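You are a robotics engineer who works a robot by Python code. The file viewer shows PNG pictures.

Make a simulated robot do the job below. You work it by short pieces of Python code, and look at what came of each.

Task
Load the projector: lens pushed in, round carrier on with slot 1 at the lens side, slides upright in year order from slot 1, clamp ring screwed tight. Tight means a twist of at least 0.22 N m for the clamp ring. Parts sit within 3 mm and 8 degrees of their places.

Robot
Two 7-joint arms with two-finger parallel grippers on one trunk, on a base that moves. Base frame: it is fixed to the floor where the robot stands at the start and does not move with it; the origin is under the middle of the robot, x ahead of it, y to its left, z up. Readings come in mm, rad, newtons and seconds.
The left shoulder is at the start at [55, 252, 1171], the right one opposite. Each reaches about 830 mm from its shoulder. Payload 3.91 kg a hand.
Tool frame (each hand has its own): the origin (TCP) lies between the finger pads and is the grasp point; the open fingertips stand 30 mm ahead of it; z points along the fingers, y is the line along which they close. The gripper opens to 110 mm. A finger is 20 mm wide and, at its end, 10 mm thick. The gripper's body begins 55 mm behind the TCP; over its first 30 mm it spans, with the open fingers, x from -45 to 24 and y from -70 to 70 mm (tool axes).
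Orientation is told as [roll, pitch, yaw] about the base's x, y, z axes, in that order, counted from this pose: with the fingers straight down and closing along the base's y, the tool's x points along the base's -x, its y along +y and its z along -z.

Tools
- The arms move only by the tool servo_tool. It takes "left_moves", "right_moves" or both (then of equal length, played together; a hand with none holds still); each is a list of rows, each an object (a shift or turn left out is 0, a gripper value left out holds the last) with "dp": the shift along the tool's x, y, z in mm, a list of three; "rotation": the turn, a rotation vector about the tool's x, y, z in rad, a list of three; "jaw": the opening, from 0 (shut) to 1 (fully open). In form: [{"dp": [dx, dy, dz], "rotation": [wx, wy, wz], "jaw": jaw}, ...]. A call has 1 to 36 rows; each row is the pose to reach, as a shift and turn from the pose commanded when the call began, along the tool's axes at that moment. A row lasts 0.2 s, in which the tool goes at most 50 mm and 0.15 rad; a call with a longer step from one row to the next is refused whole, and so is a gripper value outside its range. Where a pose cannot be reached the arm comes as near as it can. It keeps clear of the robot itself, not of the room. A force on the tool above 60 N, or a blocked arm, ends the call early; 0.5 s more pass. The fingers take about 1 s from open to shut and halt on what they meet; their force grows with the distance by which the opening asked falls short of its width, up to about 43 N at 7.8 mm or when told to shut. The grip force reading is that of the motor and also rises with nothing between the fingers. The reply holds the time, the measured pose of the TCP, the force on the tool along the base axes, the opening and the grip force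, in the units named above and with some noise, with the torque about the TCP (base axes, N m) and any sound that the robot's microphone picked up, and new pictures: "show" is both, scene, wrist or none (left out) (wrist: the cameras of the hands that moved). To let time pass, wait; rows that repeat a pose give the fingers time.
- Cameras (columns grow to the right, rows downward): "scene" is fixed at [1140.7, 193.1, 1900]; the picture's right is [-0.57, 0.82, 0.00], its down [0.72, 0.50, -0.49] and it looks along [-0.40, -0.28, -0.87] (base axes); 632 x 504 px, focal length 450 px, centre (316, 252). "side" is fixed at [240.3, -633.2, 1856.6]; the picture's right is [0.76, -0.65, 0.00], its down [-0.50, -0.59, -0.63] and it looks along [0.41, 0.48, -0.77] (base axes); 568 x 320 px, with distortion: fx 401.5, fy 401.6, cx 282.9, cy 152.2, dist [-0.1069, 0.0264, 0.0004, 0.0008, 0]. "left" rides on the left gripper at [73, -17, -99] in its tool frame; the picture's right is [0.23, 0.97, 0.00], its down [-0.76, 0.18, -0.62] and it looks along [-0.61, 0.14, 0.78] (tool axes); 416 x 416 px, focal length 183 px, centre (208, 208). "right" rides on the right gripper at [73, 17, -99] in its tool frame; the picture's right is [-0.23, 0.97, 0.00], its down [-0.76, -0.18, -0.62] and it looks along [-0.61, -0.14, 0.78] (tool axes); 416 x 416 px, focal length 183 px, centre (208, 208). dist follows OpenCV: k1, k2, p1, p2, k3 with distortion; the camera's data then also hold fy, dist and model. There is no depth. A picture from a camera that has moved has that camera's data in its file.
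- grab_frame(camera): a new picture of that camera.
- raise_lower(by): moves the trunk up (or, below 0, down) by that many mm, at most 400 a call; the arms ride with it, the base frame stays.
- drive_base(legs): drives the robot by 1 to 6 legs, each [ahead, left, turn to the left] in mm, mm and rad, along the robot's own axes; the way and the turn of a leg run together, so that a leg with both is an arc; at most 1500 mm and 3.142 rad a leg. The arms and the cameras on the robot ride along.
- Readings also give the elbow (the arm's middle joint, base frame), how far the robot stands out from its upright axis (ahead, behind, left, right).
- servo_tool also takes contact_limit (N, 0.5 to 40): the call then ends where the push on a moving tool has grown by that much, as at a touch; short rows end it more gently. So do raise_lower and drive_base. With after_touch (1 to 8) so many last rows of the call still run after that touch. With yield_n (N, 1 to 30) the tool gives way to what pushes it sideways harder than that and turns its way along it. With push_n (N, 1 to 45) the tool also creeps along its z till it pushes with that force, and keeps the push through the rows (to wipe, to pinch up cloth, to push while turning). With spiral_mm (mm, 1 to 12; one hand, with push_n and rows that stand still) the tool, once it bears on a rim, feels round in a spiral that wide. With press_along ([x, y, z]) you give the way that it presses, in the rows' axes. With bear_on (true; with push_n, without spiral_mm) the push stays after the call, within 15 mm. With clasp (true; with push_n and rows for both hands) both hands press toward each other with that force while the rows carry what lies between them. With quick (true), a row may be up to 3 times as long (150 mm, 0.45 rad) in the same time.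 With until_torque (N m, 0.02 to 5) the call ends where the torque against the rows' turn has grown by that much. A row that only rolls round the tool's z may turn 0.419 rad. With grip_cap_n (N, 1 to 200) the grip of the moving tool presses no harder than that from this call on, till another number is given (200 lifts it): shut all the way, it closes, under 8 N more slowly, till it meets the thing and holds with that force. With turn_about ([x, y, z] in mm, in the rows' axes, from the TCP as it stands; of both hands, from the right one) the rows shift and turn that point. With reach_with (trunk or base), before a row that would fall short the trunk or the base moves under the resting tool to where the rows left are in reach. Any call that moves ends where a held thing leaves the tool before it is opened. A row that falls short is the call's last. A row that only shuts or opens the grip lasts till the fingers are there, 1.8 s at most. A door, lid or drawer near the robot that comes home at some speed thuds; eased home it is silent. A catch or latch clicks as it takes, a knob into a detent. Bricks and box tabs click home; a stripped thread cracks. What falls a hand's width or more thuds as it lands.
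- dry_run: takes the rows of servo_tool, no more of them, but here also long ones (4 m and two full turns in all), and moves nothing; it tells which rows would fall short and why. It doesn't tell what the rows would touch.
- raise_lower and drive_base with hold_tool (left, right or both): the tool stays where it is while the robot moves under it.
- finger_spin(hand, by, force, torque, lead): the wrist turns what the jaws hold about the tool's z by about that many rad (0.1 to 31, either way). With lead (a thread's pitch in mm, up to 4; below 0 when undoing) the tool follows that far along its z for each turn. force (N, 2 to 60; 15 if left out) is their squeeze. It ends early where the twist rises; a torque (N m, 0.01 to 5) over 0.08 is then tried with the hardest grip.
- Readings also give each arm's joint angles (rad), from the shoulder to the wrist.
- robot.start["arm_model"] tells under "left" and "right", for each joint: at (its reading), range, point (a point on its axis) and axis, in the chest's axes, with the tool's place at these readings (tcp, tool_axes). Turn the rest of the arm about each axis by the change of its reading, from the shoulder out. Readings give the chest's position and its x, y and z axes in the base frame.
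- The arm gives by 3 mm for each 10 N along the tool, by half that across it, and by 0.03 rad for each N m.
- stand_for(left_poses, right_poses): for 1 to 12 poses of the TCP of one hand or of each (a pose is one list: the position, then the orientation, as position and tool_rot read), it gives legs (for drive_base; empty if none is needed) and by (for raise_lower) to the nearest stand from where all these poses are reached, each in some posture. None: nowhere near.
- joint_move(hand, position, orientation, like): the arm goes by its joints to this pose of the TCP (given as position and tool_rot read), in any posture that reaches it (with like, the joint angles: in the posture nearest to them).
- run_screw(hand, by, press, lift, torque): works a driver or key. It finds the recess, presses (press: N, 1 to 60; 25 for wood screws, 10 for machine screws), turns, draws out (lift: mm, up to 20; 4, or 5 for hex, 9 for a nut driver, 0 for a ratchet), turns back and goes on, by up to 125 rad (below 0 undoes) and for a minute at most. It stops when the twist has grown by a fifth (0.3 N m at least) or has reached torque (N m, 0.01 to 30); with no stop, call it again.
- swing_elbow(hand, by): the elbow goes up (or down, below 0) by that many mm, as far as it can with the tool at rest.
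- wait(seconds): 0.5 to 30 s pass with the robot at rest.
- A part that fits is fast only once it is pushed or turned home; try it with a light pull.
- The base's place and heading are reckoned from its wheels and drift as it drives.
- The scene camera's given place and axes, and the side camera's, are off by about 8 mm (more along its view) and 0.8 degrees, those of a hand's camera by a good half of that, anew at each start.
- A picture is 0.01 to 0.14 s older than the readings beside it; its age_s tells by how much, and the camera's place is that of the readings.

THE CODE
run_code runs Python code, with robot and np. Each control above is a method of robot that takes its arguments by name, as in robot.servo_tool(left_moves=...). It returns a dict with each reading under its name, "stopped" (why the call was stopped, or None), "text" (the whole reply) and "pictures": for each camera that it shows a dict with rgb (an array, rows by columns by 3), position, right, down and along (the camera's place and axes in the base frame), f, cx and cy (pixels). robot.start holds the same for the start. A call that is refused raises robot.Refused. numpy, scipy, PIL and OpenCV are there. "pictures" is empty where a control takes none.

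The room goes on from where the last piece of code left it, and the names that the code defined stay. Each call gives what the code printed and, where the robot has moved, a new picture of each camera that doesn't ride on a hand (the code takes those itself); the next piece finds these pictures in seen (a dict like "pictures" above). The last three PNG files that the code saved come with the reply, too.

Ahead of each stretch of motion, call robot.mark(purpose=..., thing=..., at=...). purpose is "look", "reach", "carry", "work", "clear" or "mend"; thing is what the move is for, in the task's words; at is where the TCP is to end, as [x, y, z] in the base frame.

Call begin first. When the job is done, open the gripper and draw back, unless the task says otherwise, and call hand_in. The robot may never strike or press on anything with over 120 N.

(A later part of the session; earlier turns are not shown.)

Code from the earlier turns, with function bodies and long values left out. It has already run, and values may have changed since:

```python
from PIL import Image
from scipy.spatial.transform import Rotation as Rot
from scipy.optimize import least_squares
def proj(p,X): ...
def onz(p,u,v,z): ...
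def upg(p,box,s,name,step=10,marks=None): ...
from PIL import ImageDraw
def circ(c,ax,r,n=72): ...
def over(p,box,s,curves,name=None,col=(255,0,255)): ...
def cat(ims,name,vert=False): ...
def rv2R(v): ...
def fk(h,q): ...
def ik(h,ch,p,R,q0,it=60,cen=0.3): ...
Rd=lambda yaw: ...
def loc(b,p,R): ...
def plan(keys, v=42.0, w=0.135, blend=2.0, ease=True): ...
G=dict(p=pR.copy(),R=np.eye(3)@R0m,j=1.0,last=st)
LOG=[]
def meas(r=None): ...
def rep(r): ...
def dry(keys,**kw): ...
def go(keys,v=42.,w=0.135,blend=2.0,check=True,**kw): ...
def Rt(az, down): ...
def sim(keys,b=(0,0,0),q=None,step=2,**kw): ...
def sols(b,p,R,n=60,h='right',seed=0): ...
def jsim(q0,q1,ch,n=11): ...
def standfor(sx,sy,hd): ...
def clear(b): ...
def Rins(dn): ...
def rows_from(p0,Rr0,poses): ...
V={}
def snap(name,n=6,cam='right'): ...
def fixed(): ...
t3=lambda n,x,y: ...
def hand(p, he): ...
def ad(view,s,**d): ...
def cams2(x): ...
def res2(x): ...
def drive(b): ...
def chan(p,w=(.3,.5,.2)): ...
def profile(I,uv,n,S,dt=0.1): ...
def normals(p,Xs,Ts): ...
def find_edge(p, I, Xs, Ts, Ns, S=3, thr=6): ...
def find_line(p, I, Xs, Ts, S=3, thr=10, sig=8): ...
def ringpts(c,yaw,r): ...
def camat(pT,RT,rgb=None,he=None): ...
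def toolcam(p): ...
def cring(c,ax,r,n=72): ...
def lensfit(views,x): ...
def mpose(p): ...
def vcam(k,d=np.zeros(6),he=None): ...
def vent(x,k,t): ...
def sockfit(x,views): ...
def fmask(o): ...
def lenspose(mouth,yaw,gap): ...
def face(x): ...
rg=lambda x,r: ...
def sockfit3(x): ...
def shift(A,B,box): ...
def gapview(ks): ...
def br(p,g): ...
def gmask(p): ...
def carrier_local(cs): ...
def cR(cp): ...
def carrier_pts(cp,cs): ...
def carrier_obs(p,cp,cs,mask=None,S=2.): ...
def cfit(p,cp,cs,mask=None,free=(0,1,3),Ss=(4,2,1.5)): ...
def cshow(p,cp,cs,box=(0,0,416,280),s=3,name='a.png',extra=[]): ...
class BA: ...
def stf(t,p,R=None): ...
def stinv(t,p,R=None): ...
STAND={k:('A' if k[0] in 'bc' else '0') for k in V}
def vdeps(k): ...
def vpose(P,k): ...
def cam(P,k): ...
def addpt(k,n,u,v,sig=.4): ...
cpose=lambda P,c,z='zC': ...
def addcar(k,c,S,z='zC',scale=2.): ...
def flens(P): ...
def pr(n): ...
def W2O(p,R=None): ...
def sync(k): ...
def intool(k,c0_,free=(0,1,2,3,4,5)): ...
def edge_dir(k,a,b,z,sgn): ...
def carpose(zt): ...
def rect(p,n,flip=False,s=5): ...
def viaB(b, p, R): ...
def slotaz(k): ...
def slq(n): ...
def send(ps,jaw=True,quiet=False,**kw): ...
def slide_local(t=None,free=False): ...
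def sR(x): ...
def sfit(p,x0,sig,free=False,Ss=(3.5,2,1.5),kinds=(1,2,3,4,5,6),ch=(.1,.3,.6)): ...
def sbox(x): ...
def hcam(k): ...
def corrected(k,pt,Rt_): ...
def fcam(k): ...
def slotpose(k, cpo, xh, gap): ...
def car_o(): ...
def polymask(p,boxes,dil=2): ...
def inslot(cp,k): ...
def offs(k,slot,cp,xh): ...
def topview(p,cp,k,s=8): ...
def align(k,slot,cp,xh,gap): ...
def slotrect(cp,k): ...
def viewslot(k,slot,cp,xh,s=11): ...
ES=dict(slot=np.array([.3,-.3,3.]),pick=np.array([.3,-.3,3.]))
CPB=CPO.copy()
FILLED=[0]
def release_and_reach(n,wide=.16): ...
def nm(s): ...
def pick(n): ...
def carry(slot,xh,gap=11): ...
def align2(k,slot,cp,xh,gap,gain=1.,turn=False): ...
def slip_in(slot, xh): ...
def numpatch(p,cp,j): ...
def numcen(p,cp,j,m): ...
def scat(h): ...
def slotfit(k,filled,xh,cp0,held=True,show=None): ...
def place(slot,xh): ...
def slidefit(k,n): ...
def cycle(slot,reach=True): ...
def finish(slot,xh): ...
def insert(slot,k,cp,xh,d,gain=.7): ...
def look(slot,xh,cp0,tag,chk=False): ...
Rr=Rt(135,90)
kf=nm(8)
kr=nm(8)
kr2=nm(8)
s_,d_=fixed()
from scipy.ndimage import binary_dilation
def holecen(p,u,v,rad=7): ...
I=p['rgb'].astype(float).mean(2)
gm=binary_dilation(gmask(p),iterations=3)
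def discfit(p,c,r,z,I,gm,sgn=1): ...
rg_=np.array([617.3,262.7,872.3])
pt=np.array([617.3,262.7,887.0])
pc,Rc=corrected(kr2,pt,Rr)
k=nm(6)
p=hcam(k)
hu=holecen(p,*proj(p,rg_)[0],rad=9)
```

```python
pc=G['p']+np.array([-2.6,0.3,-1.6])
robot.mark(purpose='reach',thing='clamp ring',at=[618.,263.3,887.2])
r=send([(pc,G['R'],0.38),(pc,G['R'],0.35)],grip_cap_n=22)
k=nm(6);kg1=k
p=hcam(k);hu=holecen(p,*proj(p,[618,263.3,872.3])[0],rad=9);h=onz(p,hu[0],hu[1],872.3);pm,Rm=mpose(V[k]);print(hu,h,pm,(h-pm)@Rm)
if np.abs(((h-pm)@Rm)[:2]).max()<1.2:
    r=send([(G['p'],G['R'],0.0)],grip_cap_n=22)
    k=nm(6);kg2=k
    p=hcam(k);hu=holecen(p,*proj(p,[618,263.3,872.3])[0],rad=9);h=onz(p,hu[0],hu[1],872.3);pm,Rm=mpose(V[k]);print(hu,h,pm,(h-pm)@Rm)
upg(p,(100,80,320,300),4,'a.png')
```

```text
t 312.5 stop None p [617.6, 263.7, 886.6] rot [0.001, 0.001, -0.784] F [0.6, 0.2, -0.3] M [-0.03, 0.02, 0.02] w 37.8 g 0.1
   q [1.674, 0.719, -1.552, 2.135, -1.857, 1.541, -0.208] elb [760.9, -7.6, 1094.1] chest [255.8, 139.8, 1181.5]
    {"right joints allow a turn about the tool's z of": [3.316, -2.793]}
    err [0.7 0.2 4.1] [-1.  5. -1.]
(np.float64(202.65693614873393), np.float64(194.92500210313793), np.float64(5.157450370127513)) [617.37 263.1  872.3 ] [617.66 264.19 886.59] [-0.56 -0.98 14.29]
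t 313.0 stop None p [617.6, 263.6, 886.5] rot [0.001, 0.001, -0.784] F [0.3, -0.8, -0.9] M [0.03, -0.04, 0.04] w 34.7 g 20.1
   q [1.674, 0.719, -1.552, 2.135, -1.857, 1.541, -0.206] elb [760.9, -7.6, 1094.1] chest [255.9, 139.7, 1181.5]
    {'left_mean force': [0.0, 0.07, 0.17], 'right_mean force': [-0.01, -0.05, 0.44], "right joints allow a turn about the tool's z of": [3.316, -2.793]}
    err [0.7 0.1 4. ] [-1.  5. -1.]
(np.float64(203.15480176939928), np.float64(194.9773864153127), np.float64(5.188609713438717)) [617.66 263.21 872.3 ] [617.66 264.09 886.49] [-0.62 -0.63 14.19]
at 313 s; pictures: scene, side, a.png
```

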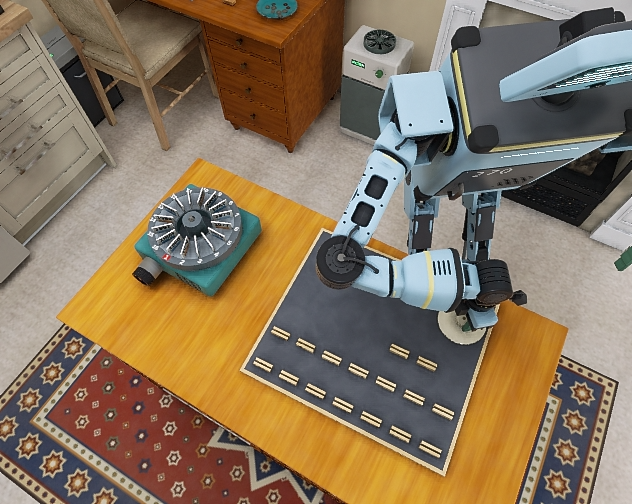

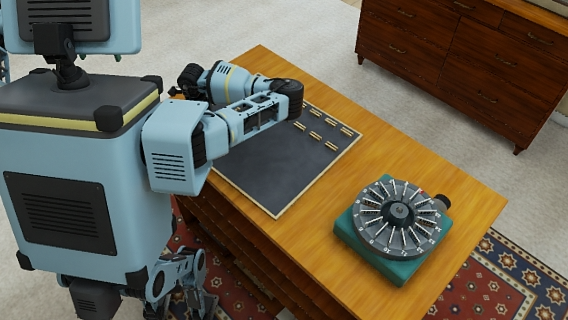

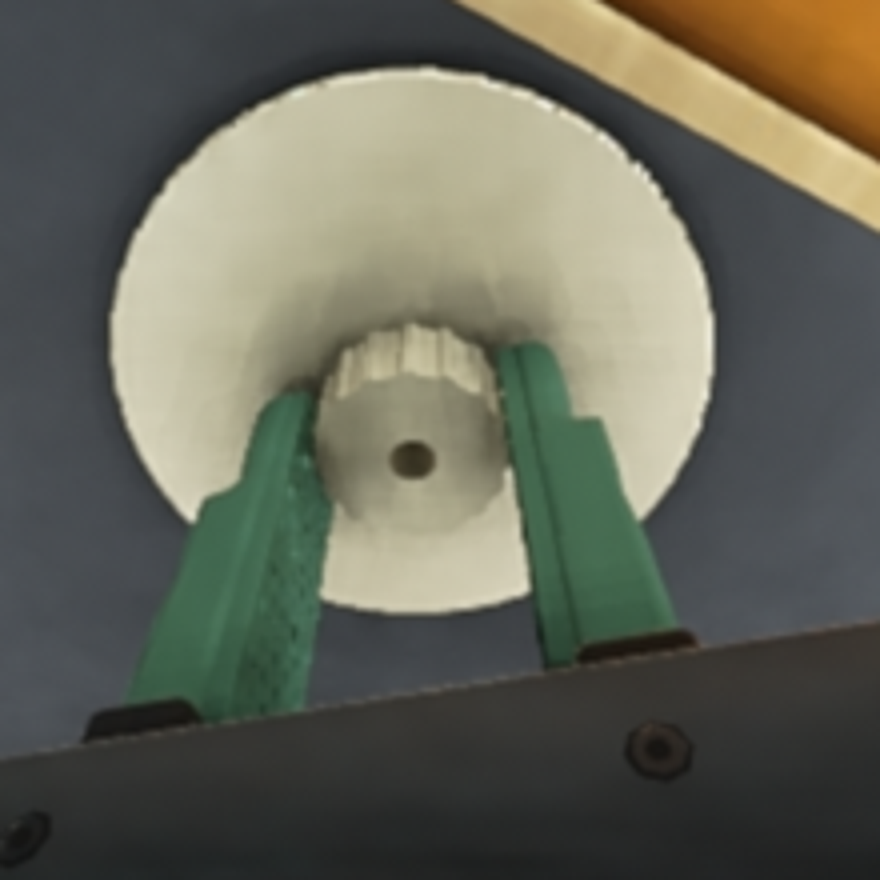

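```python
print(FILLED)
keys=[k for k in V if k.startswith('e') and STAND.get(k)=='B']
out=[]
for k in keys:
    pm,Rm=mpose(V[k])
    if np.hypot(*(pm[:2]-CPB[:2]))<260:
        p=hcam(k);uv=proj(p,np.r_[CPB[:2],979.3])[0]
        out.append((k,pm.round(0),round(float(np.degrees(np.arctan2(Rm[1,0],Rm[0,0])))),uv.round(0)))
for o in out: print(*o)
p=hcam(kf);Image.fromarray(p['rgb']).resize((832,832),Image.BICUBIC).save('a.png')
```

```text
[0, 1, 2, 3, 4, 5, 6, 7, 8, 9, 10, 11, 12, 13, 14, 15]
e45 [ 868. -381. 1021.] 26 [221. 236.]
e46 [ 870. -381. 1014.] 26 [221. 241.]
e47 [ 869. -380.  985.] 26 [225. 265.]
e50 [ 850. -357. 1020.] 49 [222. 236.]
e51 [ 852. -358. 1011.] 49 [221. 243.]
e52 [ 850. -357. 1010.] 49 [223. 244.]
e53 [ 852. -357. 1011.] 49 [220. 244.]
e54 [ 851. -357.  984.] 49 [224. 266.]
e57 [ 826. -342. 1020.] 71 [221. 237.]
e58 [ 825. -342. 1013.] 71 [222. 242.]
e59 [ 826. -344.  984.] 71 [223. 265.]
e62 [ 796. -342. 1020.] 94 [221. 234.]
e63 [ 796. -344. 1012.] 94 [221. 239.]
e64 [ 797. -341. 1010.] 94 [221. 243.]
e65 [ 797. -341. 1009.] 94 [221. 243.]
e66 [ 797. -342.  984.] 94 [222. 264.]
e69 [ 767. -349. 1019.] 117 [222. 235.]
e70 [ 769. -347. 1009.] 117 [221. 244.]
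e71 [ 769. -347.  981.] 117 [223. 268.]
e74 [ 744. -365. 1021.] 139 [221. 236.]
e75 [ 746. -365. 1010.] 139 [221. 243.]
e76 [ 744. -365.  984.] 139 [224. 266.]
e79 [ 731. -393. 1017.] -18 [169.  68.]
e80 [ 730. -390. 1009.] -18 [170.  63.]
e81 [ 730. -390. 1008.] -18 [171.  63.]
e82 [ 730. -391.  984.] -18 [159.  66.]
e85 [ 729. -420. 1020.] 4 [174.  70.]
e86 [ 728. -421. 1013.] 4 [170.  67.]
e87 [ 728. -421.  984.] 4 [159.  71.]
e91 [ 735. -447. 1018.] 27 [174.  67.]
e92 [ 734. -450. 1012.] 27 [168.  63.]
e93 [ 733. -449. 1011.] 27 [169.  62.]
e94 [ 734. -448.  983.] 27 [161.  65.]
e97 [ 753. -472. 1018.] 49 [171.  66.]
e98 [ 753. -470. 1012.] 49 [173.  68.]
e99 [ 754. -471. 1011.] 49 [169.  68.]
e100 [ 752. -471.  983.] 49 [159.  66.]
e103 [ 779. -486. 1017.] 71 [169.  65.]
e104 [ 778. -484. 1011.] 71 [170.  67.]
e105 [ 779. -485.  984.] 71 [159.  69.]
e108 [ 807. -489. 1019.] 94 [172.  64.]
e109 [ 807. -489. 1010.] 94 [170.  66.]
e110 [ 806. -489. 1000.] 94 [168.  65.]
e111 [ 806. -489.  984.] 94 [163.  64.]
e114 [ 834. -483. 1021.] 117 [175.  62.]
e115 [ 836. -482. 1011.] 116 [168.  63.]
e116 [ 836. -482.  985.] 116 [159.  64.]
e119 [ 860. -462. 1018.] 139 [168.  65.]
e120 [ 856. -464. 1013.] 139 [174.  66.]
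e121 [ 858. -462. 1012.] 139 [170.  67.]
e122 [ 858. -464.  984.] 139 [161.  66.]
e125 [ 869. -438. 1020.] -19 [220. 235.]
e126 [ 873. -438. 1012.] -19 [222. 242.]
e127 [ 872. -438. 1010.] -19 [222. 244.]
e128 [ 871. -438.  983.] -19 [224. 266.]
e129 [ 850. -401. 1054.] -8 [232. 193.]
at 313 s; pictures: a.png
```

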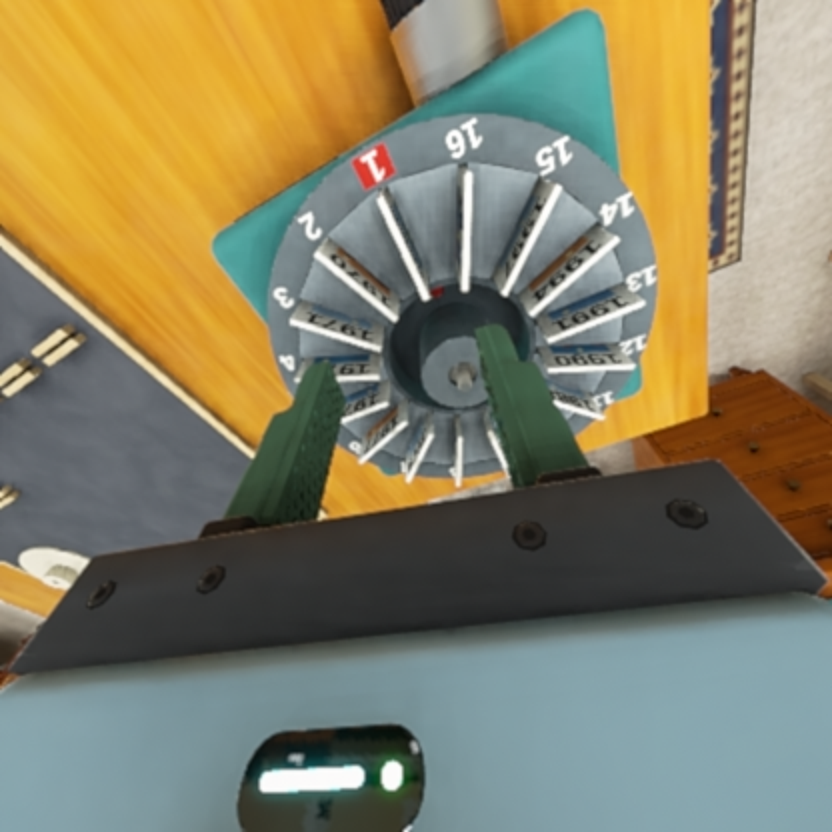

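```python
ims=[];CF={}
for k,nf in [('e82',7),('e87',8),('e94',9),('e100',10),('e105',11),('e111',12),('e116',13),('e122',14),('e129',16)]:
    cp,p,info=slotfit(k,list(range(nf)),None,CPB,held=False);CF[k]=(cp,p)
    print(k,cp.round(2),info)
    c=cp[:3]+cR(cp)@np.array([0,0,979.3-942.45]);uv=proj(p,c)[0].round().astype(int)
    box=(uv[0]-24,uv[1]-24,uv[0]+24,uv[1]+24)
    ims.append(over(p,np.array(box),7,[circ(c,[0,0,1],4),c[None],circ(c-[0,0,12],[0,0,1],7)]) if False else over(p,box,7,[circ(c,[0,0,1],4),c[None]]))
rows=[]
for i in range(3):
    cat(ims[3*i:3*i+3],'t.png');rows.append(Image.open('t.png').copy())
cat(rows,'a.png',vert=True)
```

```text
e82 [ 801.18 -414.3   942.63    0.07   -0.      0.  ] {'n': 240, 'num': 3, 'nres': 0.1, 'rms': 1.14, 'sd': array([0.05, 0.05, 0.1 ])}
e87 [ 801.4  -414.36  941.95    0.07   -0.     -0.  ] {'n': 237, 'num': 3, 'nres': 0.09, 'rms': 1.11, 'sd': array([0.06, 0.04, 0.1 ])}
e94 [ 800.22 -413.95  942.39    0.07    0.      0.  ] {'n': 238, 'num': 3, 'nres': 0.17, 'rms': 1.14, 'sd': array([0.06, 0.04, 0.1 ])}
e100 [ 801.21 -414.33  942.63    0.07    0.     -0.  ] {'n': 236, 'num': 3, 'nres': 0.18, 'rms': 1.13, 'sd': array([0.06, 0.04, 0.1 ])}
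e105 [ 801.28 -414.88  942.26    0.07    0.     -0.  ] {'n': 240, 'num': 3, 'nres': 0.07, 'rms': 1.14, 'sd': array([0.05, 0.05, 0.1 ])}
e111 [ 800.53 -414.68  942.05    0.07    0.      0.  ] {'n': 221, 'num': 3, 'nres': 0.16, 'rms': 0.77, 'sd': array([0.05, 0.06, 0.1 ])}
e116 [ 801.67 -415.09  942.54    0.07    0.      0.  ] {'n': 195, 'num': 2, 'nres': 0.14, 'rms': 1.12, 'sd': array([0.05, 0.07, 0.11])}
e122 [ 801.17 -414.55  942.31    0.07    0.      0.  ] {'n': 175, 'num': 1, 'nres': 0.12, 'rms': 1.12, 'sd': array([0.06, 0.06, 0.11])}
e129 [ 801.6  -414.38  941.94    0.07   -0.      0.  ] {'n': 124, 'num': 4, 'nres': 0.09, 'rms': 0.76, 'sd': array([0.08, 0.1 , 0.21])}
at 313 s; pictures: t.png, a.png
```

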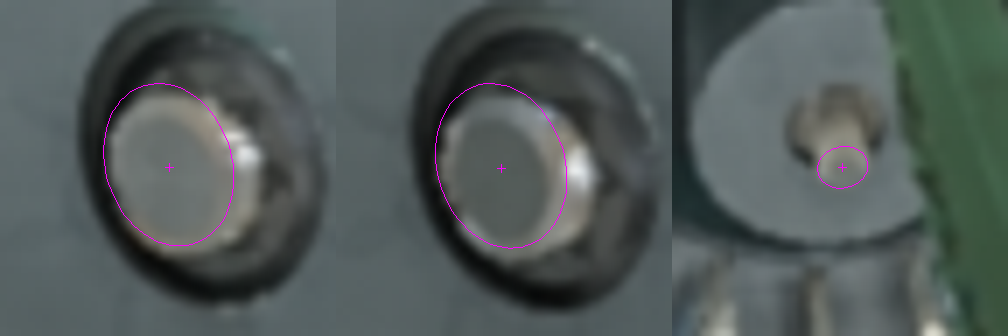

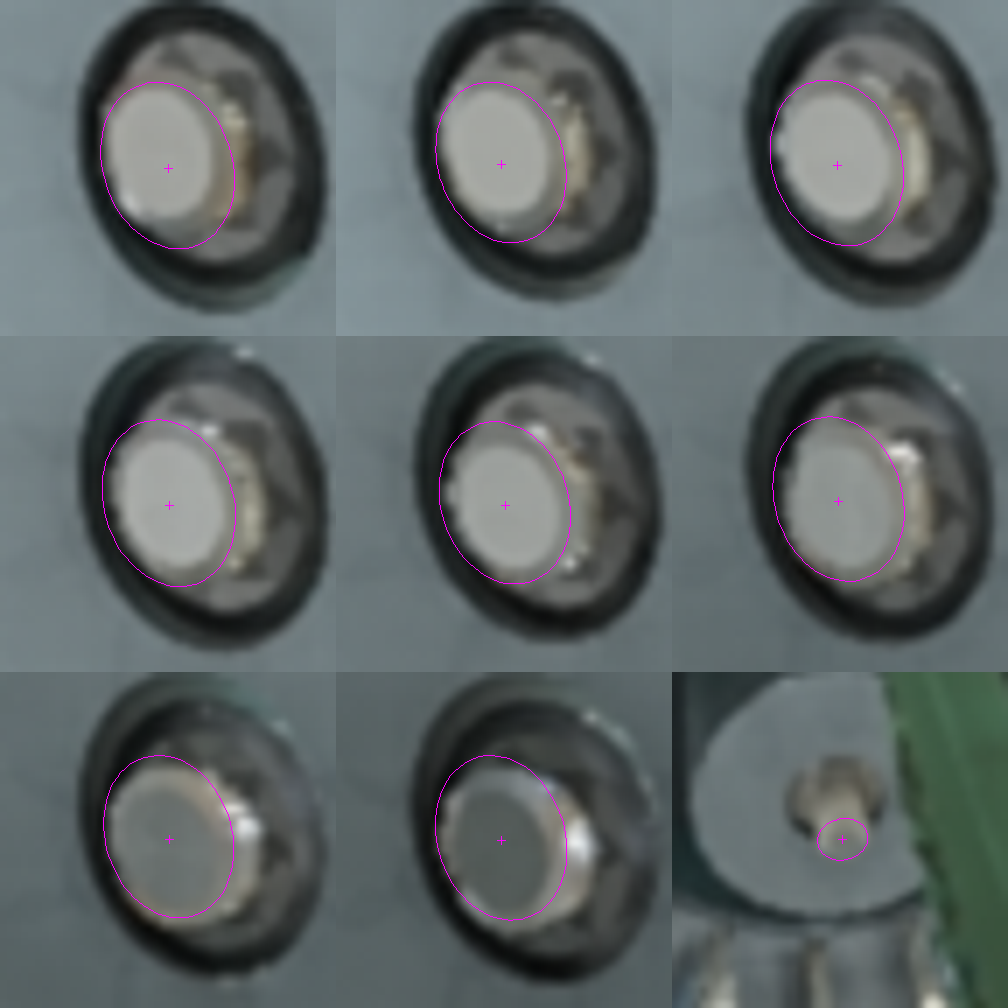

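```python
SO=np.array([0.5,-0.2])
pm,Rm=mpose(V[kg2]);RH=np.array([-0.6,-0.6,14.2])   # hole at the knob's top, tool axes
tgt=np.r_[CPB[:2]+SO,0]-Rr@np.r_[RH[:2],0];tgt[2]=1029
pc=tgt-ES['slot']
keys=[(G['p']+[0,0,45],G['R'],0.0),(np.array([665,140,1020.]),Rr,0.0),(np.array([760,-130,1052.]),Rr,0.0),(pc+[-4,25,17],Rr,0.0),(pc,Rr,0.0)]
print(dry(keys,v=42.,w=0.135,blend=2.0))
robot.mark(purpose='carry',thing='clamp ring',at=[float(x) for x in tgt])
r=go(keys)
kh=nm(8);p=hcam(kh);Image.fromarray(p['rgb']).resize((832,832),Image.BICUBIC).save('a.png');print(mpose(V[kh]))
```

```text
(21, 'every row is in reach')
t 317.7 stop None p [803.4, -414.2, 1029.5] rot [-0.001, 0.0, -0.782] F [-0.7, -1.0, 0.0] M [0.0, -0.01, 0.03] w 34.9 g 19.5
   q [1.88, 2.211, -1.415, 1.401, -1.525, 1.655, -2.428] elb [501.3, -360.1, 1193.1] chest [256.0, 139.4, 1178.4]
    {"right joints allow a turn about the tool's z of": [5.411, -0.524]}
    err [ 2.1 -0.2  4.3] [-1.  1.  3.]
(array([ 803.41, -413.6 , 1029.78]), array([[-0.71,  0.71, -0.  ],
       [ 0.71,  0.71, -0.  ],
       [-0.  , -0.  , -1.  ]]))
at 318 s; pictures: scene, side, a.png
```

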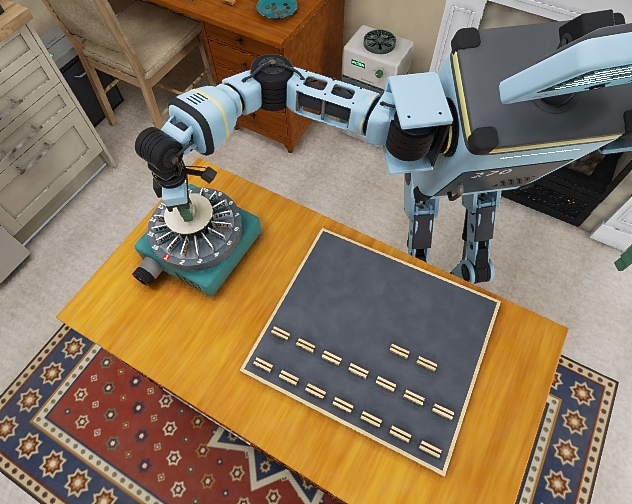

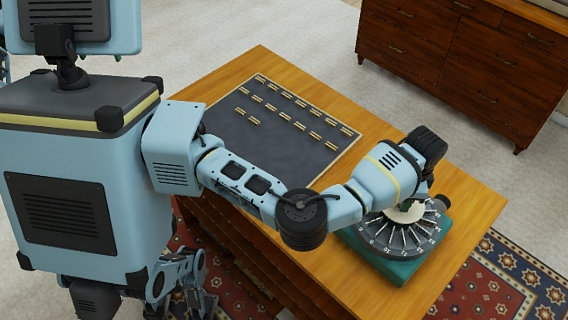

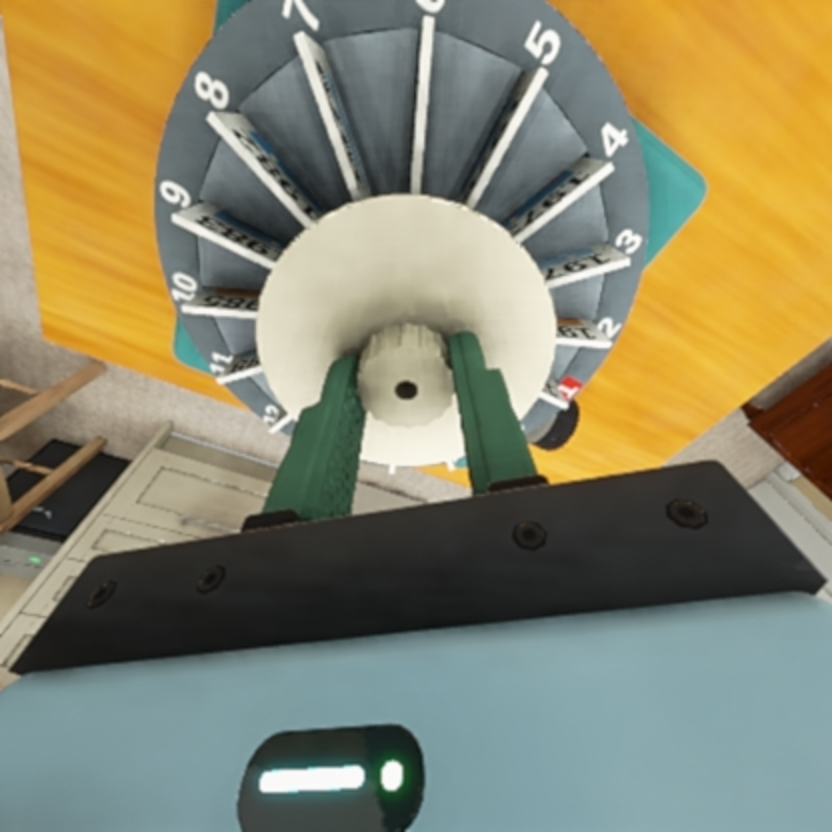

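```python
gmask0=gmask
def ringmask(p):
    m=Image.new('L',(416,416));d=ImageDraw.Draw(m);pf=camat(np.zeros(3),np.eye(3))
    for z in (32.2,36.5): d.polygon([tuple(q) for q in proj(pf,circ([RH[0],RH[1],z],[0,0,1],58.3))],fill=1)
    return binary_dilation(np.array(m)>0,iterations=3)
def ringfit(k):
    pf=camat(np.zeros(3),np.eye(3),V[k]['rgb']);hu=holecen(pf,203.2,195,rad=9)
    I=pf['rgb'].astype(float).mean(2);gm=binary_dilation(gmask0(pf),iterations=2)
    t=np.linspace(0,2*np.pi,160,endpoint=False);E=np.c_[np.cos(t),np.sin(t),0*t];T=np.c_[-np.sin(t),np.cos(t),0*t]
    x=np.r_[RH[:2],32.2,0,0]
    def pts(x): return (58.05*E)@rv2R([x[3],x[4],0]).T+x[:3]
    for S in (2.5,1.5,1.5):
        X=pts(x);o,n,ok=find_edge(pf,I,X,T,-E,S=S,thr=15);oi=np.clip(o.astype(int),0,415);ok&=~gm[oi[:,1],oi[:,0]];ok&=np.sum((pf['position']-X)*E,1)<0
        f=lambda x:np.r_[np.sum((proj(pf,pts(x))-o)*n,1)[ok],3*(proj(pf,x[:3]+rv2R([x[3],x[4],0])@[0,0,-18.])[0]-hu[:2])]
        s=least_squares(f,x,loss='cauchy',f_scale=.25,x_scale=[1,1,1,.02,.02]);x=s.x
    return x,hu,ok.sum(),np.median(np.abs(s.fun))
np.set_printoptions(precision=3,suppress=True)
for k in (kg1,kg2,kh): print(k,*ringfit(k))
def studrel(k,show=None):
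    global gmask
    gmask=lambda p:gmask0(p)|ringmask(p)
    try: cp,p,info=slotfit(k,FILLED,None,CPB,held=False,show=show)
    finally: gmask=gmask0
    pm,Rm=mpose(V[k]);S=cp[:3]+cR(cp)@np.r_[0,0,979.3-942.45]+np.r_[SO,0]
    x=ringfit(k)[0];B=pm+Rm@(x[:3]+rv2R([x[3],x[4],0])@[0,0,4.3])
    return cp,info,S,B
cp,info,S,B=studrel(kh,'a.png');print(cp,info,S,B,S-B)
```

```text
e133 [-0.548 -0.818 32.14   0.006 -0.002] (np.float64(202.65693614873393), np.float64(194.92500210313793), np.float64(5.157450370127513)) 87 0.09823839594717951
e134 [-0.546 -0.457 31.925  0.002 -0.002] (np.float64(203.15480176939928), np.float64(194.9773864153127), np.float64(5.188609713438717)) 87 0.09953261363196375
e135 [-0.686 -0.583 32.137 -0.001  0.003] (np.float64(203.19310252281267), np.float64(195.13083735909822), np.float64(5.105529508160637)) 79 0.1034412770893999
[ 801.273 -415.02   942.016    0.07     0.       0.   ] {'n': 45, 'num': 0, 'nres': None, 'rms': 0.83, 'sd': array([0.14, 0.12, 0.27])} [ 801.774 -415.222  978.866] [ 803.478 -414.512  993.344] [ -1.703  -0.71  -14.478]
at 318 s; pictures: a.png
```

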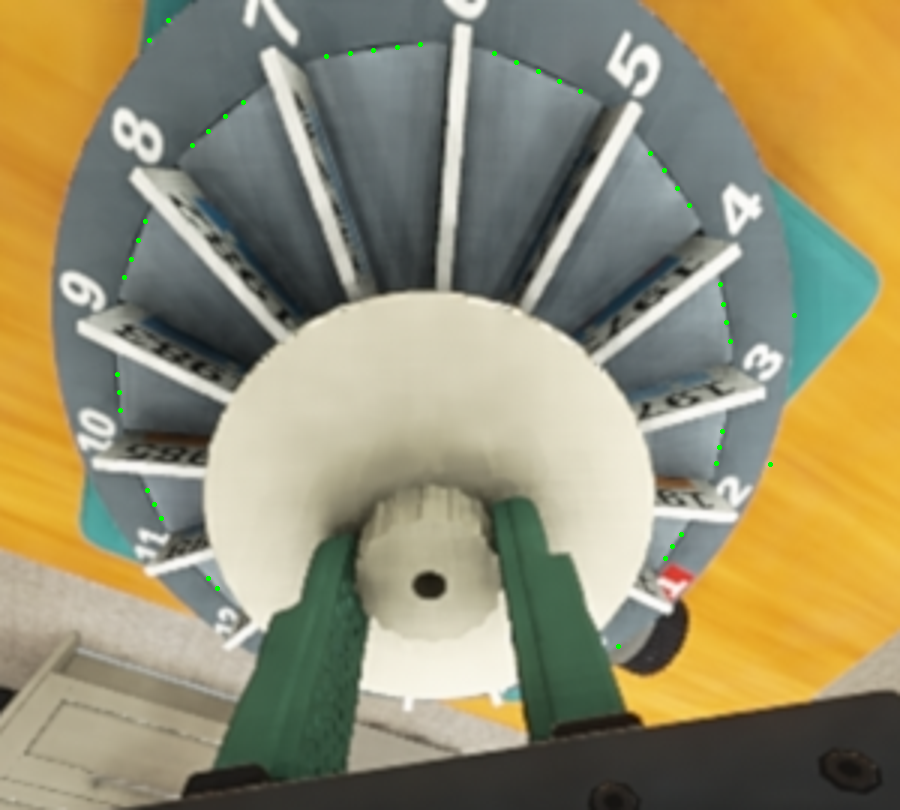

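```python
d=S-B;pc=G['p']+np.r_[d[:2],d[2]+3.0]
robot.mark(purpose='carry',thing='clamp ring',at=[801.7,-414.3,1018.3])
p0=G['p'].copy()
r=send([(p0+(pc-p0)*np.array([.8,.8,.5]),G['R'],0.0),(pc,G['R'],0.0)])
k=nm(8);cp,info,S,B=studrel(k,'a.png');print(cp,info,S,B,S-B,mpose(V[k])[0])
```

```text
t 318.4 stop None p [800.6, -415.0, 1018.9] rot [-0.001, 0.0, -0.783] F [-0.2, 0.1, -0.6] M [0.01, 0.0, -0.01] w 34.9 g 20.1
   q [1.888, 2.222, -1.452, 1.412, -1.525, 1.625, -2.428] elb [498.0, -363.1, 1189.6] chest [256.0, 139.3, 1178.4]
    {"right joints allow a turn about the tool's z of": [5.411, -0.524]}
    err [ 1.  -0.3  5.1] [-1.  1.  2.]
[ 801.381 -414.828  941.511    0.07    -0.       0.   ] {'n': 48, 'num': 0, 'nres': None, 'rms': 0.86, 'sd': array([0.13, 0.11, 0.23])} [ 801.887 -415.017  978.361] [ 801.127 -415.434  981.409] [ 0.76   0.417 -3.048] [ 801.069 -414.543 1017.707]
at 318 s; pictures: scene, side, a.png
```

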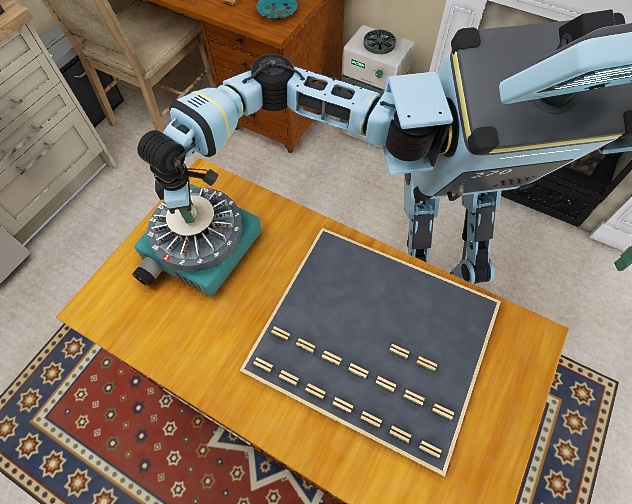

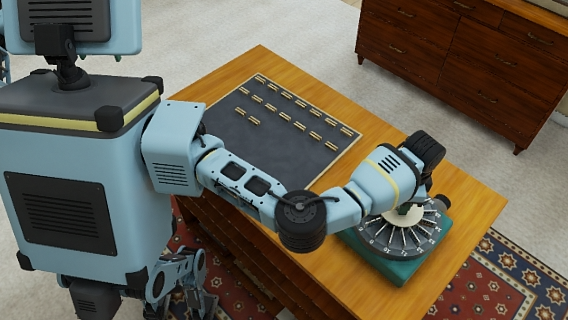

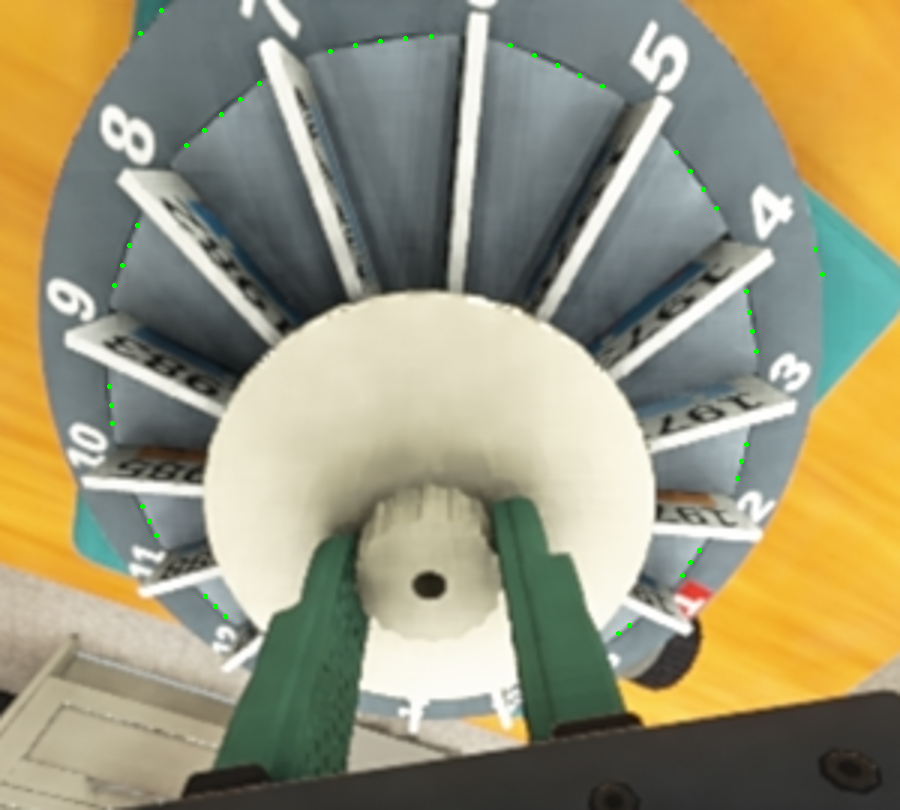

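```python
p0=G['p'].copy();dxy=np.array([.6,.3,0])
robot.mark(purpose='carry',thing='clamp ring',at=[801.7,-414.3,1011.])
rows=[(p0+dxy*min(1,(i+1)/2)-[0,0,1.5*(i+1)],G['R'],0.0) for i in range(9)]
Gp0=p0+dxy
r=send(rows,contact_limit=3);print(r['text'][:1500])
k=nm(8);cp,info,S,B=studrel(k,'a.png');print(cp,info,S,B,S-B,mpose(V[k])[0],ringfit(k)[0])
```

```text
t 320.6 stop stopped in row 9 (right hand): the force on the tool changed by as much as was asked; the commanded pose now lies on the row's line, as far along as the tool got p [801.9, -414.4, 1007.2] rot [0.0, -0.002, -0.783] F [2.3, 0.8, -0.2] M [-0.02, -0.03, -0.02] w 34.9 g 19.4
   q [1.895, 2.22, -1.487, 1.414, -1.524, 1.595, -2.428] elb [495.2, -363.3, 1186.4] chest [256.1, 139.5, 1178.4]
    {"right joints allow a turn about the tool's z of": [5.411, -0.524], 'stopped in row 9 (right hand)': "the force on the tool changed by as much as was asked; the commanded pose now lies on the row's line, as far along as the tool got"}
    err [0. 0. 0.] [-1. -1.  2.]
time_s: 320.6
left_position: [434.0, 495.7, 1142.5]
left_tool_rot: [-0.001, 0.0, 0.737]
left_wrist_force: [0.5, 0.3, 0.1]
left_moment: [0.0, 0.01, 0.03]
left_gripper_width: 110.1
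left_grasp_force: 0.0
left_joint angles: [2.18, 0.642, -1.297, 1.979, 1.887, -1.859, 1.407]
left_elbow: [187.9, 657.2, 1233.9]
right_position: [801.9, -414.4, 1007.2]
right_tool_rot: [0.0, -0.002, -0.783]
right_wrist_force: [2.3, 0.8, -0.2]
right_moment: [-0.02, -0.03, -0.02]
right_gripper_width: 34.9
right_grasp_force: 19.4
right_joint angles: [1.895, 2.22, -1.487, 1.414, -1.524, 1.595, -2.428]
right_elbow: [495.2, -363.3, 1186.4]
right joints allow a turn about the tool's z of: [5.411, -0.524]
trunk travel left (down, up): [-431.0, 83.0]
robot x, y, heading: [229.2, 111.9, 0.736]
stands out: [452.0, 280.0, 498.0, 829.0]
chest position: [256.1, 139.5, 1178.4]
chest axes: [[0.6816, 0.6153, -0.396], [-0.6701, 0.7423, 0.0], [0.2939, 0.2653, 0.9183]]
stopped in row 9 (right hand): the force on the tool changed by as much as was asked; the commanded pose now lies on the row's line, as far along as the tool got
[ 801.252 -414.964  942.152    0.07    -0.      -0.   ] {'n': 52, 'num': 0, 'nres': None, 'rms': 0.84, 'sd': array([0.13, 0.11, 0.19])} [ 801.744 -415.148  979.002] [ 801.933 -415.326  970.732] [-0.189  0.179  8.27 ] [ 801.813 -414.438 1007.142] [-0.65  -0.574 32.11   0.     0.001]
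at 321 s; pictures: scene, side, a.png
```

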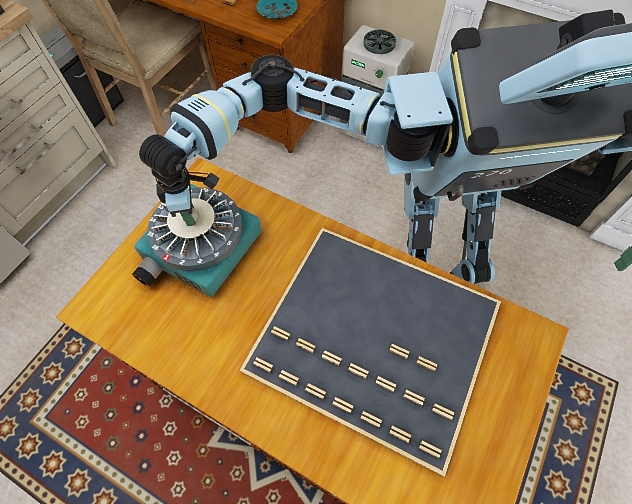

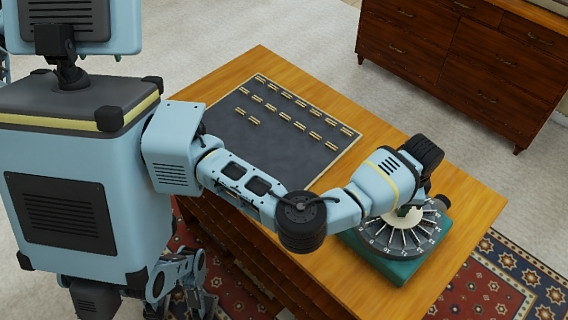

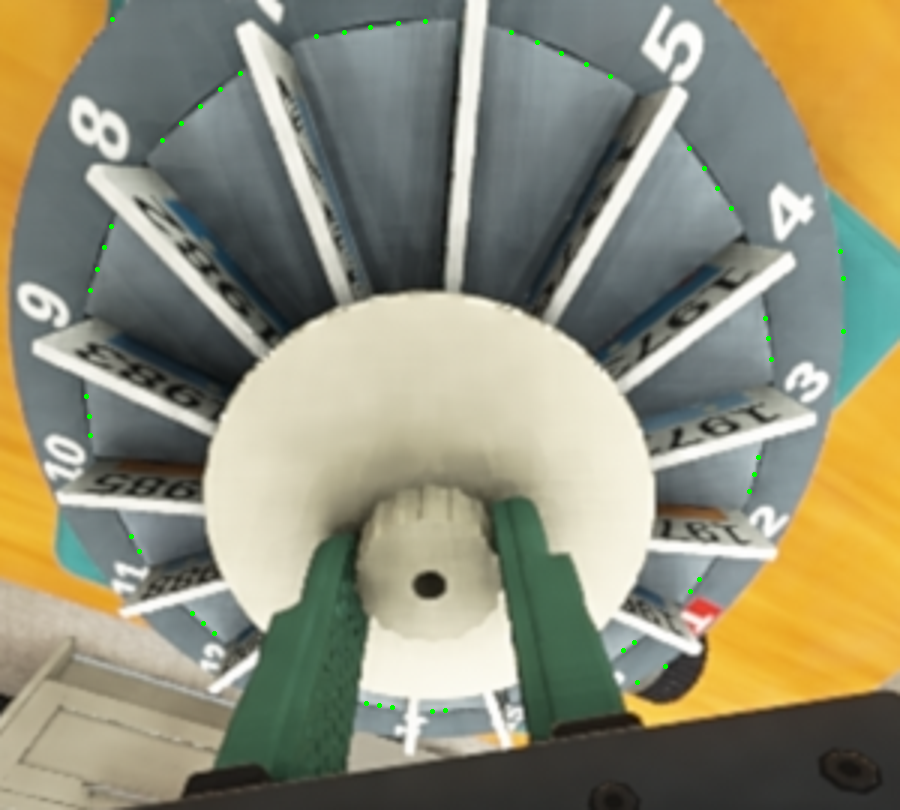

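```python
rows=[{"dp":[0,0,0],"rotation":[0,0,0],"jaw":0.0}]+[{"dp":[0,0,0],"rotation":[0,0,float(a)],"jaw":0.0} for a in np.arange(1,21)*0.245]
print(robot.dry_run(right_moves=rows)['text'])
def sync(r):
    G['last']=r;LOG.append({k:v for k,v in r.items() if k!='pictures'});G['p'],G['R']=meas(r);rep(r)
robot.mark(purpose='work',thing='clamp ring',at=[801.7,-414.4,1005.5])
r=robot.servo_tool(right_moves=rows,push_n=4,until_torque=0.08,turn_about=[-0.4,-0.2,0]);sync(r)
k=nm(8);cp,info,S,B=studrel(k,'a.png');print(cp,info,S,B,S-B,mpose(V[k])[0],ringfit(k)[0])
```

```text
every row is in reach
t 325.3 stop None p [801.4, -415.1, 1005.6] rot [-0.003, -0.001, 0.597] F [3.3, 0.9, 1.4] M [-0.17, -0.07, 0.04] w 34.2 g 19.5
   q [1.234, 2.257, -1.485, 1.414, -1.005, 1.171, 2.34] elb [522.1, -329.2, 1301.7] chest [256.3, 139.7, 1178.4]
    {"right joints allow a turn about the tool's z of": [1.92, -5.411]}
[ 801.315 -415.108  941.612    0.07    -0.      -0.   ] {'n': 57, 'num': 0, 'nres': None, 'rms': 0.82, 'sd': array([0.1 , 0.13, 0.18])} [ 801.804 -415.301  978.462] [ 802.001 -415.328  969.379] [-0.198  0.027  9.083] [ 801.122 -415.108 1005.527] [-0.597 -0.562 31.851 -0.004  0.002]
at 325 s; pictures: scene, side, a.png
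```

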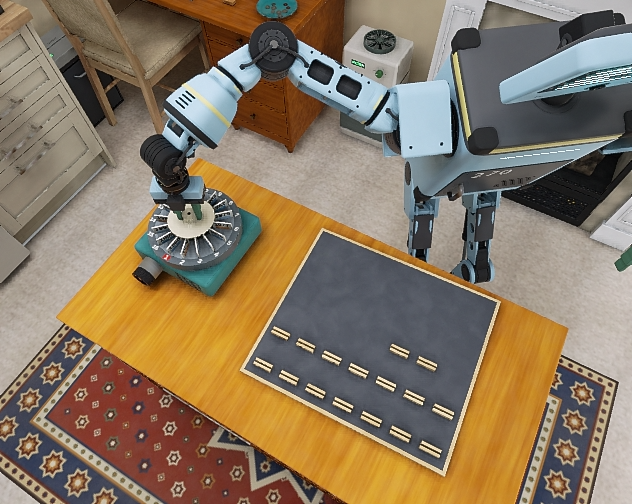

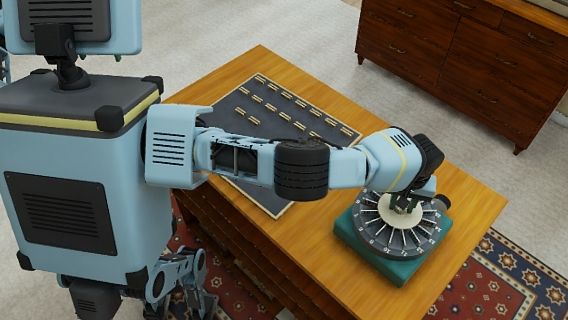

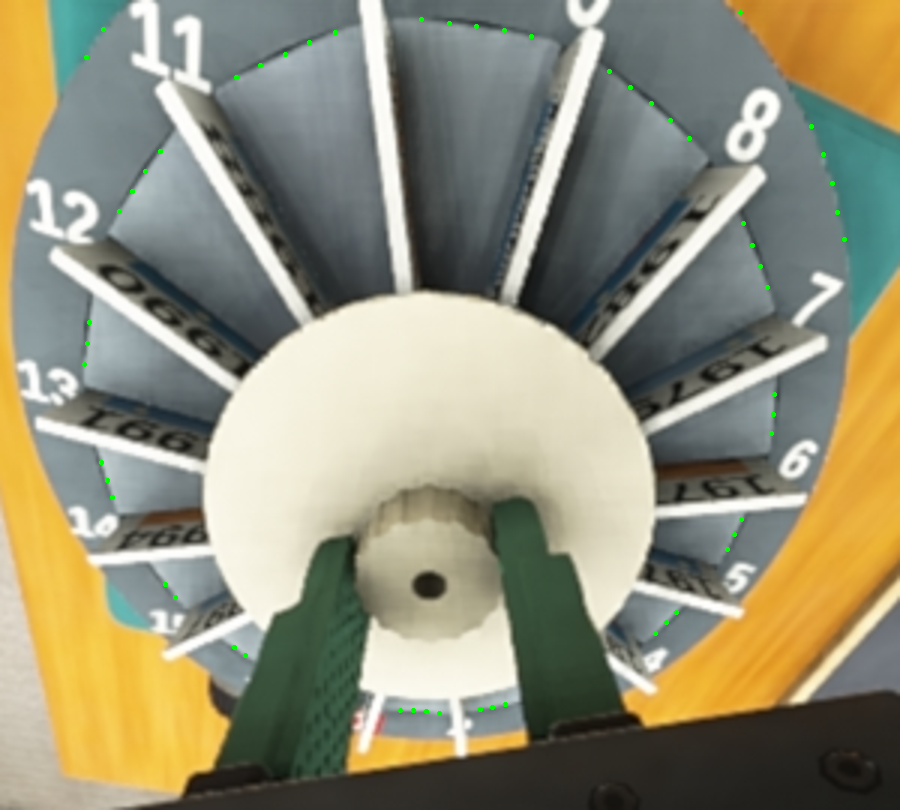

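```python
robot.mark(purpose='work',thing='clamp ring',at=[801.5,-414.8,1003.3])
r=robot.finger_spin(hand='right',by=20,force=15,torque=0.32,lead=1.3);sync(r);print(r['text'])
k=nm(8);p=hcam(k);Image.fromarray(p['rgb']).resize((832,832),Image.BICUBIC).save('a.png')
```

```text
t 384.4 stop the twist at the wrist rose to the torque asked for p [801.7, -415.8, 1002.4] rot [0.001, -0.002, 0.05] F [0.2, -0.3, -0.5] M [-0.01, -0.01, 0.0] w 53.1 g 0.0
   q [0.033, 2.293, -1.553, 1.41, 0.459, 0.932, 1.981] elb [673.2, -181.8, 1352.5] chest [256.1, 139.5, 1178.0]
    {'left_mean force': [0.22, -0.11, -0.43], 'right_mean force': [-0.39, -0.16, -0.19], 'fingers rolled': 13.282, 'strokes': 7}
time_s: 384.4
left_position: [433.9, 495.6, 1142.6]
left_tool_rot: [-0.001, 0.002, 0.733]
left_wrist_force: [1.1, -0.7, 0.5]
left_mean force: [0.22, -0.11, -0.43]
left_moment: [-0.01, -0.01, 0.0]
left_gripper_width: 110.1
left_grasp_force: 0.0
left_joint angles: [2.182, 0.642, -1.297, 1.979, 1.888, -1.861, 1.407]
left_elbow: [187.9, 657.2, 1233.9]
right_position: [801.7, -415.8, 1002.4]
right_tool_rot: [0.001, -0.002, 0.05]
right_wrist_force: [0.2, -0.3, -0.5]
right_mean force: [-0.39, -0.16, -0.19]
right_moment: [-0.01, -0.01, 0.0]
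right_gripper_width: 53.1
right_grasp_force: 0.0
right_joint angles: [0.033, 2.293, -1.553, 1.41, 0.459, 0.932, 1.981]
right_elbow: [673.2, -181.8, 1352.5]
trunk travel left (down, up): [-431.0, 84.0]
robot x, y, heading: [229.3, 111.9, 0.736]
stands out: [452.0, 280.0, 498.0, 836.0]
chest position: [256.1, 139.5, 1178.0]
chest axes: [[0.6814, 0.6151, -0.3967], [-0.67, 0.7423, 0.0], [0.2945, 0.2658, 0.918]]
fingers rolled: 13.282
strokes: 7
stopped: the twist at the wrist rose to the torque asked for
at 384 s; pictures: scene, side, a.png
```

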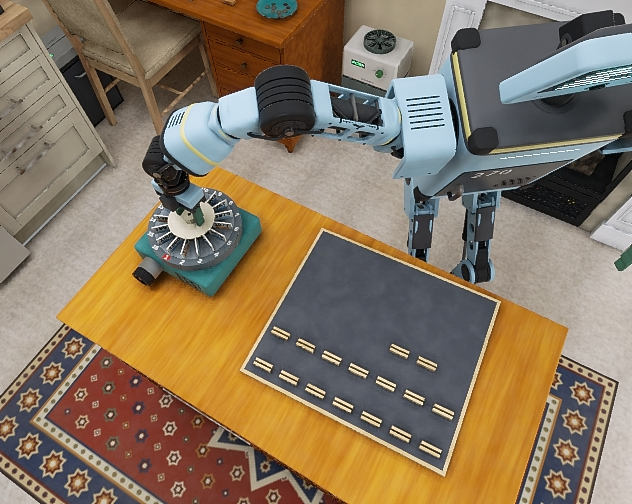

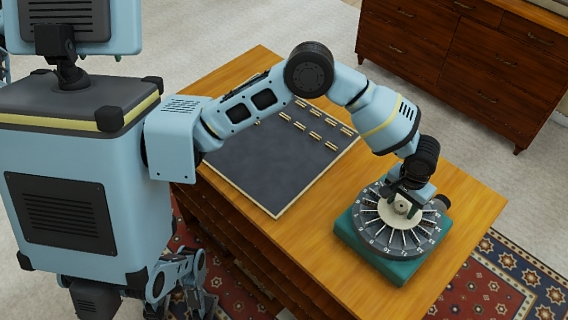

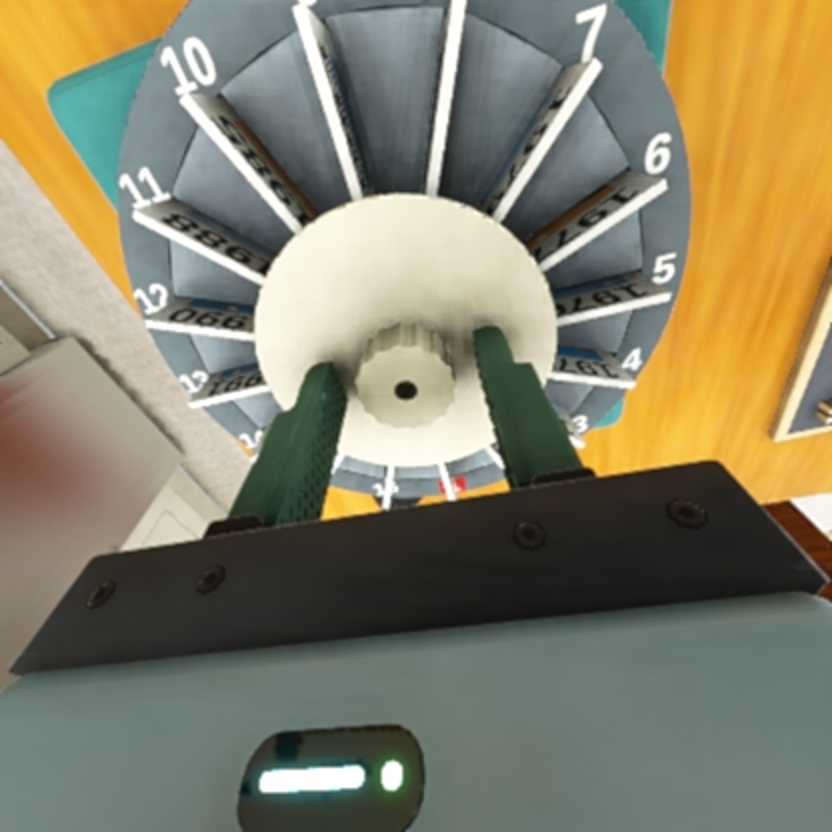

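```python
kt=k
cp,info,S,B=studrel(kt,'a.png');x=ringfit(kt)[0];pm,Rm=mpose(V[kt])
print(cp,info,S,B,S-B,pm,x)
print('underside over carrier top',B[2]-cp[2],'(hub top 24.9-25)','tilt deg',np.degrees(np.arccos(-(Rm@rv2R([x[3],x[4],0]))[2,2])))
print([ (l['time_s'],{k:v for k,v in l.items() if 'sound' in k or 'hear' in k or 'mic' in k}) for l in LOG[-4:]])
```

```text
[ 801.681 -415.215  942.224    0.07    -0.      -0.001] {'n': 59, 'num': 0, 'nres': None, 'rms': 0.75, 'sd': array([0.1 , 0.13, 0.17])} [ 802.154 -415.412  979.073] [ 802.345 -415.59   967.187] [-0.191  0.178 11.887] [ 802.172 -415.012 1002.508] [-0.063 -0.611 31.02  -0.001  0.002]
underside over carrier top 24.963479120162106 (hub top 24.9-25) tilt deg 0.10472136132577634
[(318.4, {}), (320.6, {}), (325.3, {}), (384.4, {})]
at 384 s; pictures: a.png
```

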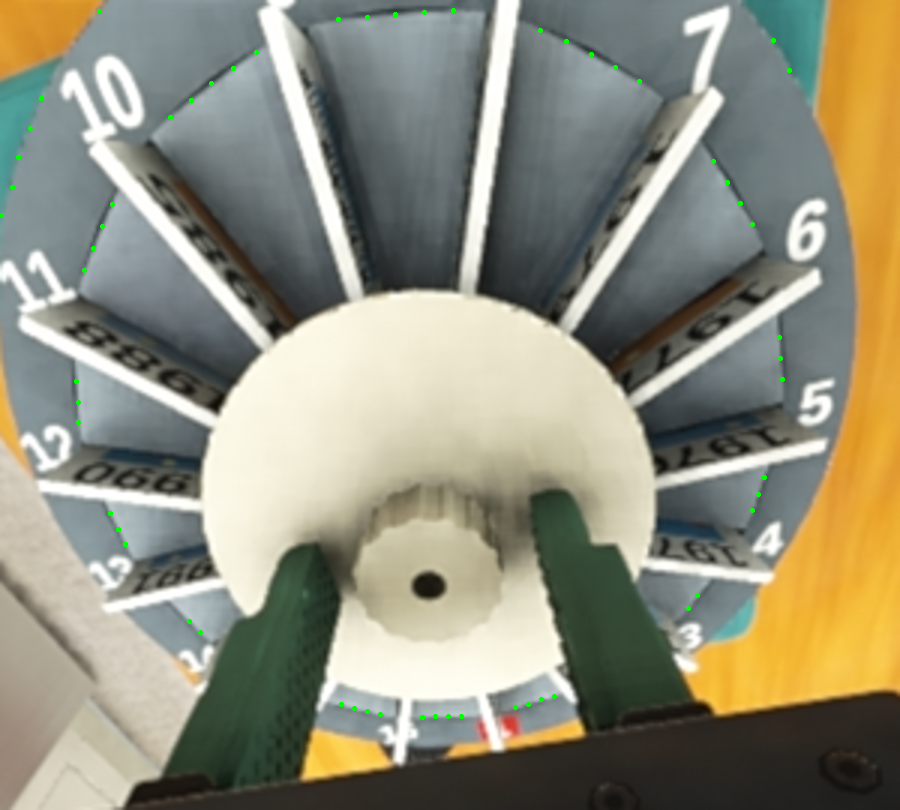

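```python
G['j']=0.48;p0=G['p'].copy()-ES['slot'];G['p']=p0.copy();R0_=G['R']
keys=[(p0+[0,0,40],R0_,0.6),(p0+[-30,25,105],R0_,1.0),(p0+[-120,110,150],R0_,1.0)]
print(dry(keys,v=42.,w=0.135,blend=2.0))
robot.mark(purpose='clear',thing='clamp ring',at=[float(x) for x in keys[-1][0]])
r=go(keys)
kz=nm(8);p=hcam(kz);Image.fromarray(p['rgb']).resize((832,832),Image.BICUBIC).save('a.png')
s2,d2=fixed()
upg(s2,(115,165,285,315),6,'b.png');upg(d2,(320,160,470,300),6,'c.png')
```

```text
(9, 'every row is in reach')
t 387.0 stop None p [683.0, -304.7, 1152.0] rot [0.0, 0.0, 0.047] F [0.6, -0.6, 0.6] M [0.03, -0.02, 0.03] w 109.1 g 0.1
   q [-0.876, 2.564, -2.11, 1.977, 1.194, 1.813, 1.164] elb [760.2, -18.9, 1258.1] chest [257.2, 141.6, 1176.9]
    {"right joints allow a turn about the tool's z of": [1.92, -4.014]}
    err [1.8 1.4 3.4] [-1.  2. -3.]
at 387 s; pictures: scene, side, a.png, b.png, c.png
```

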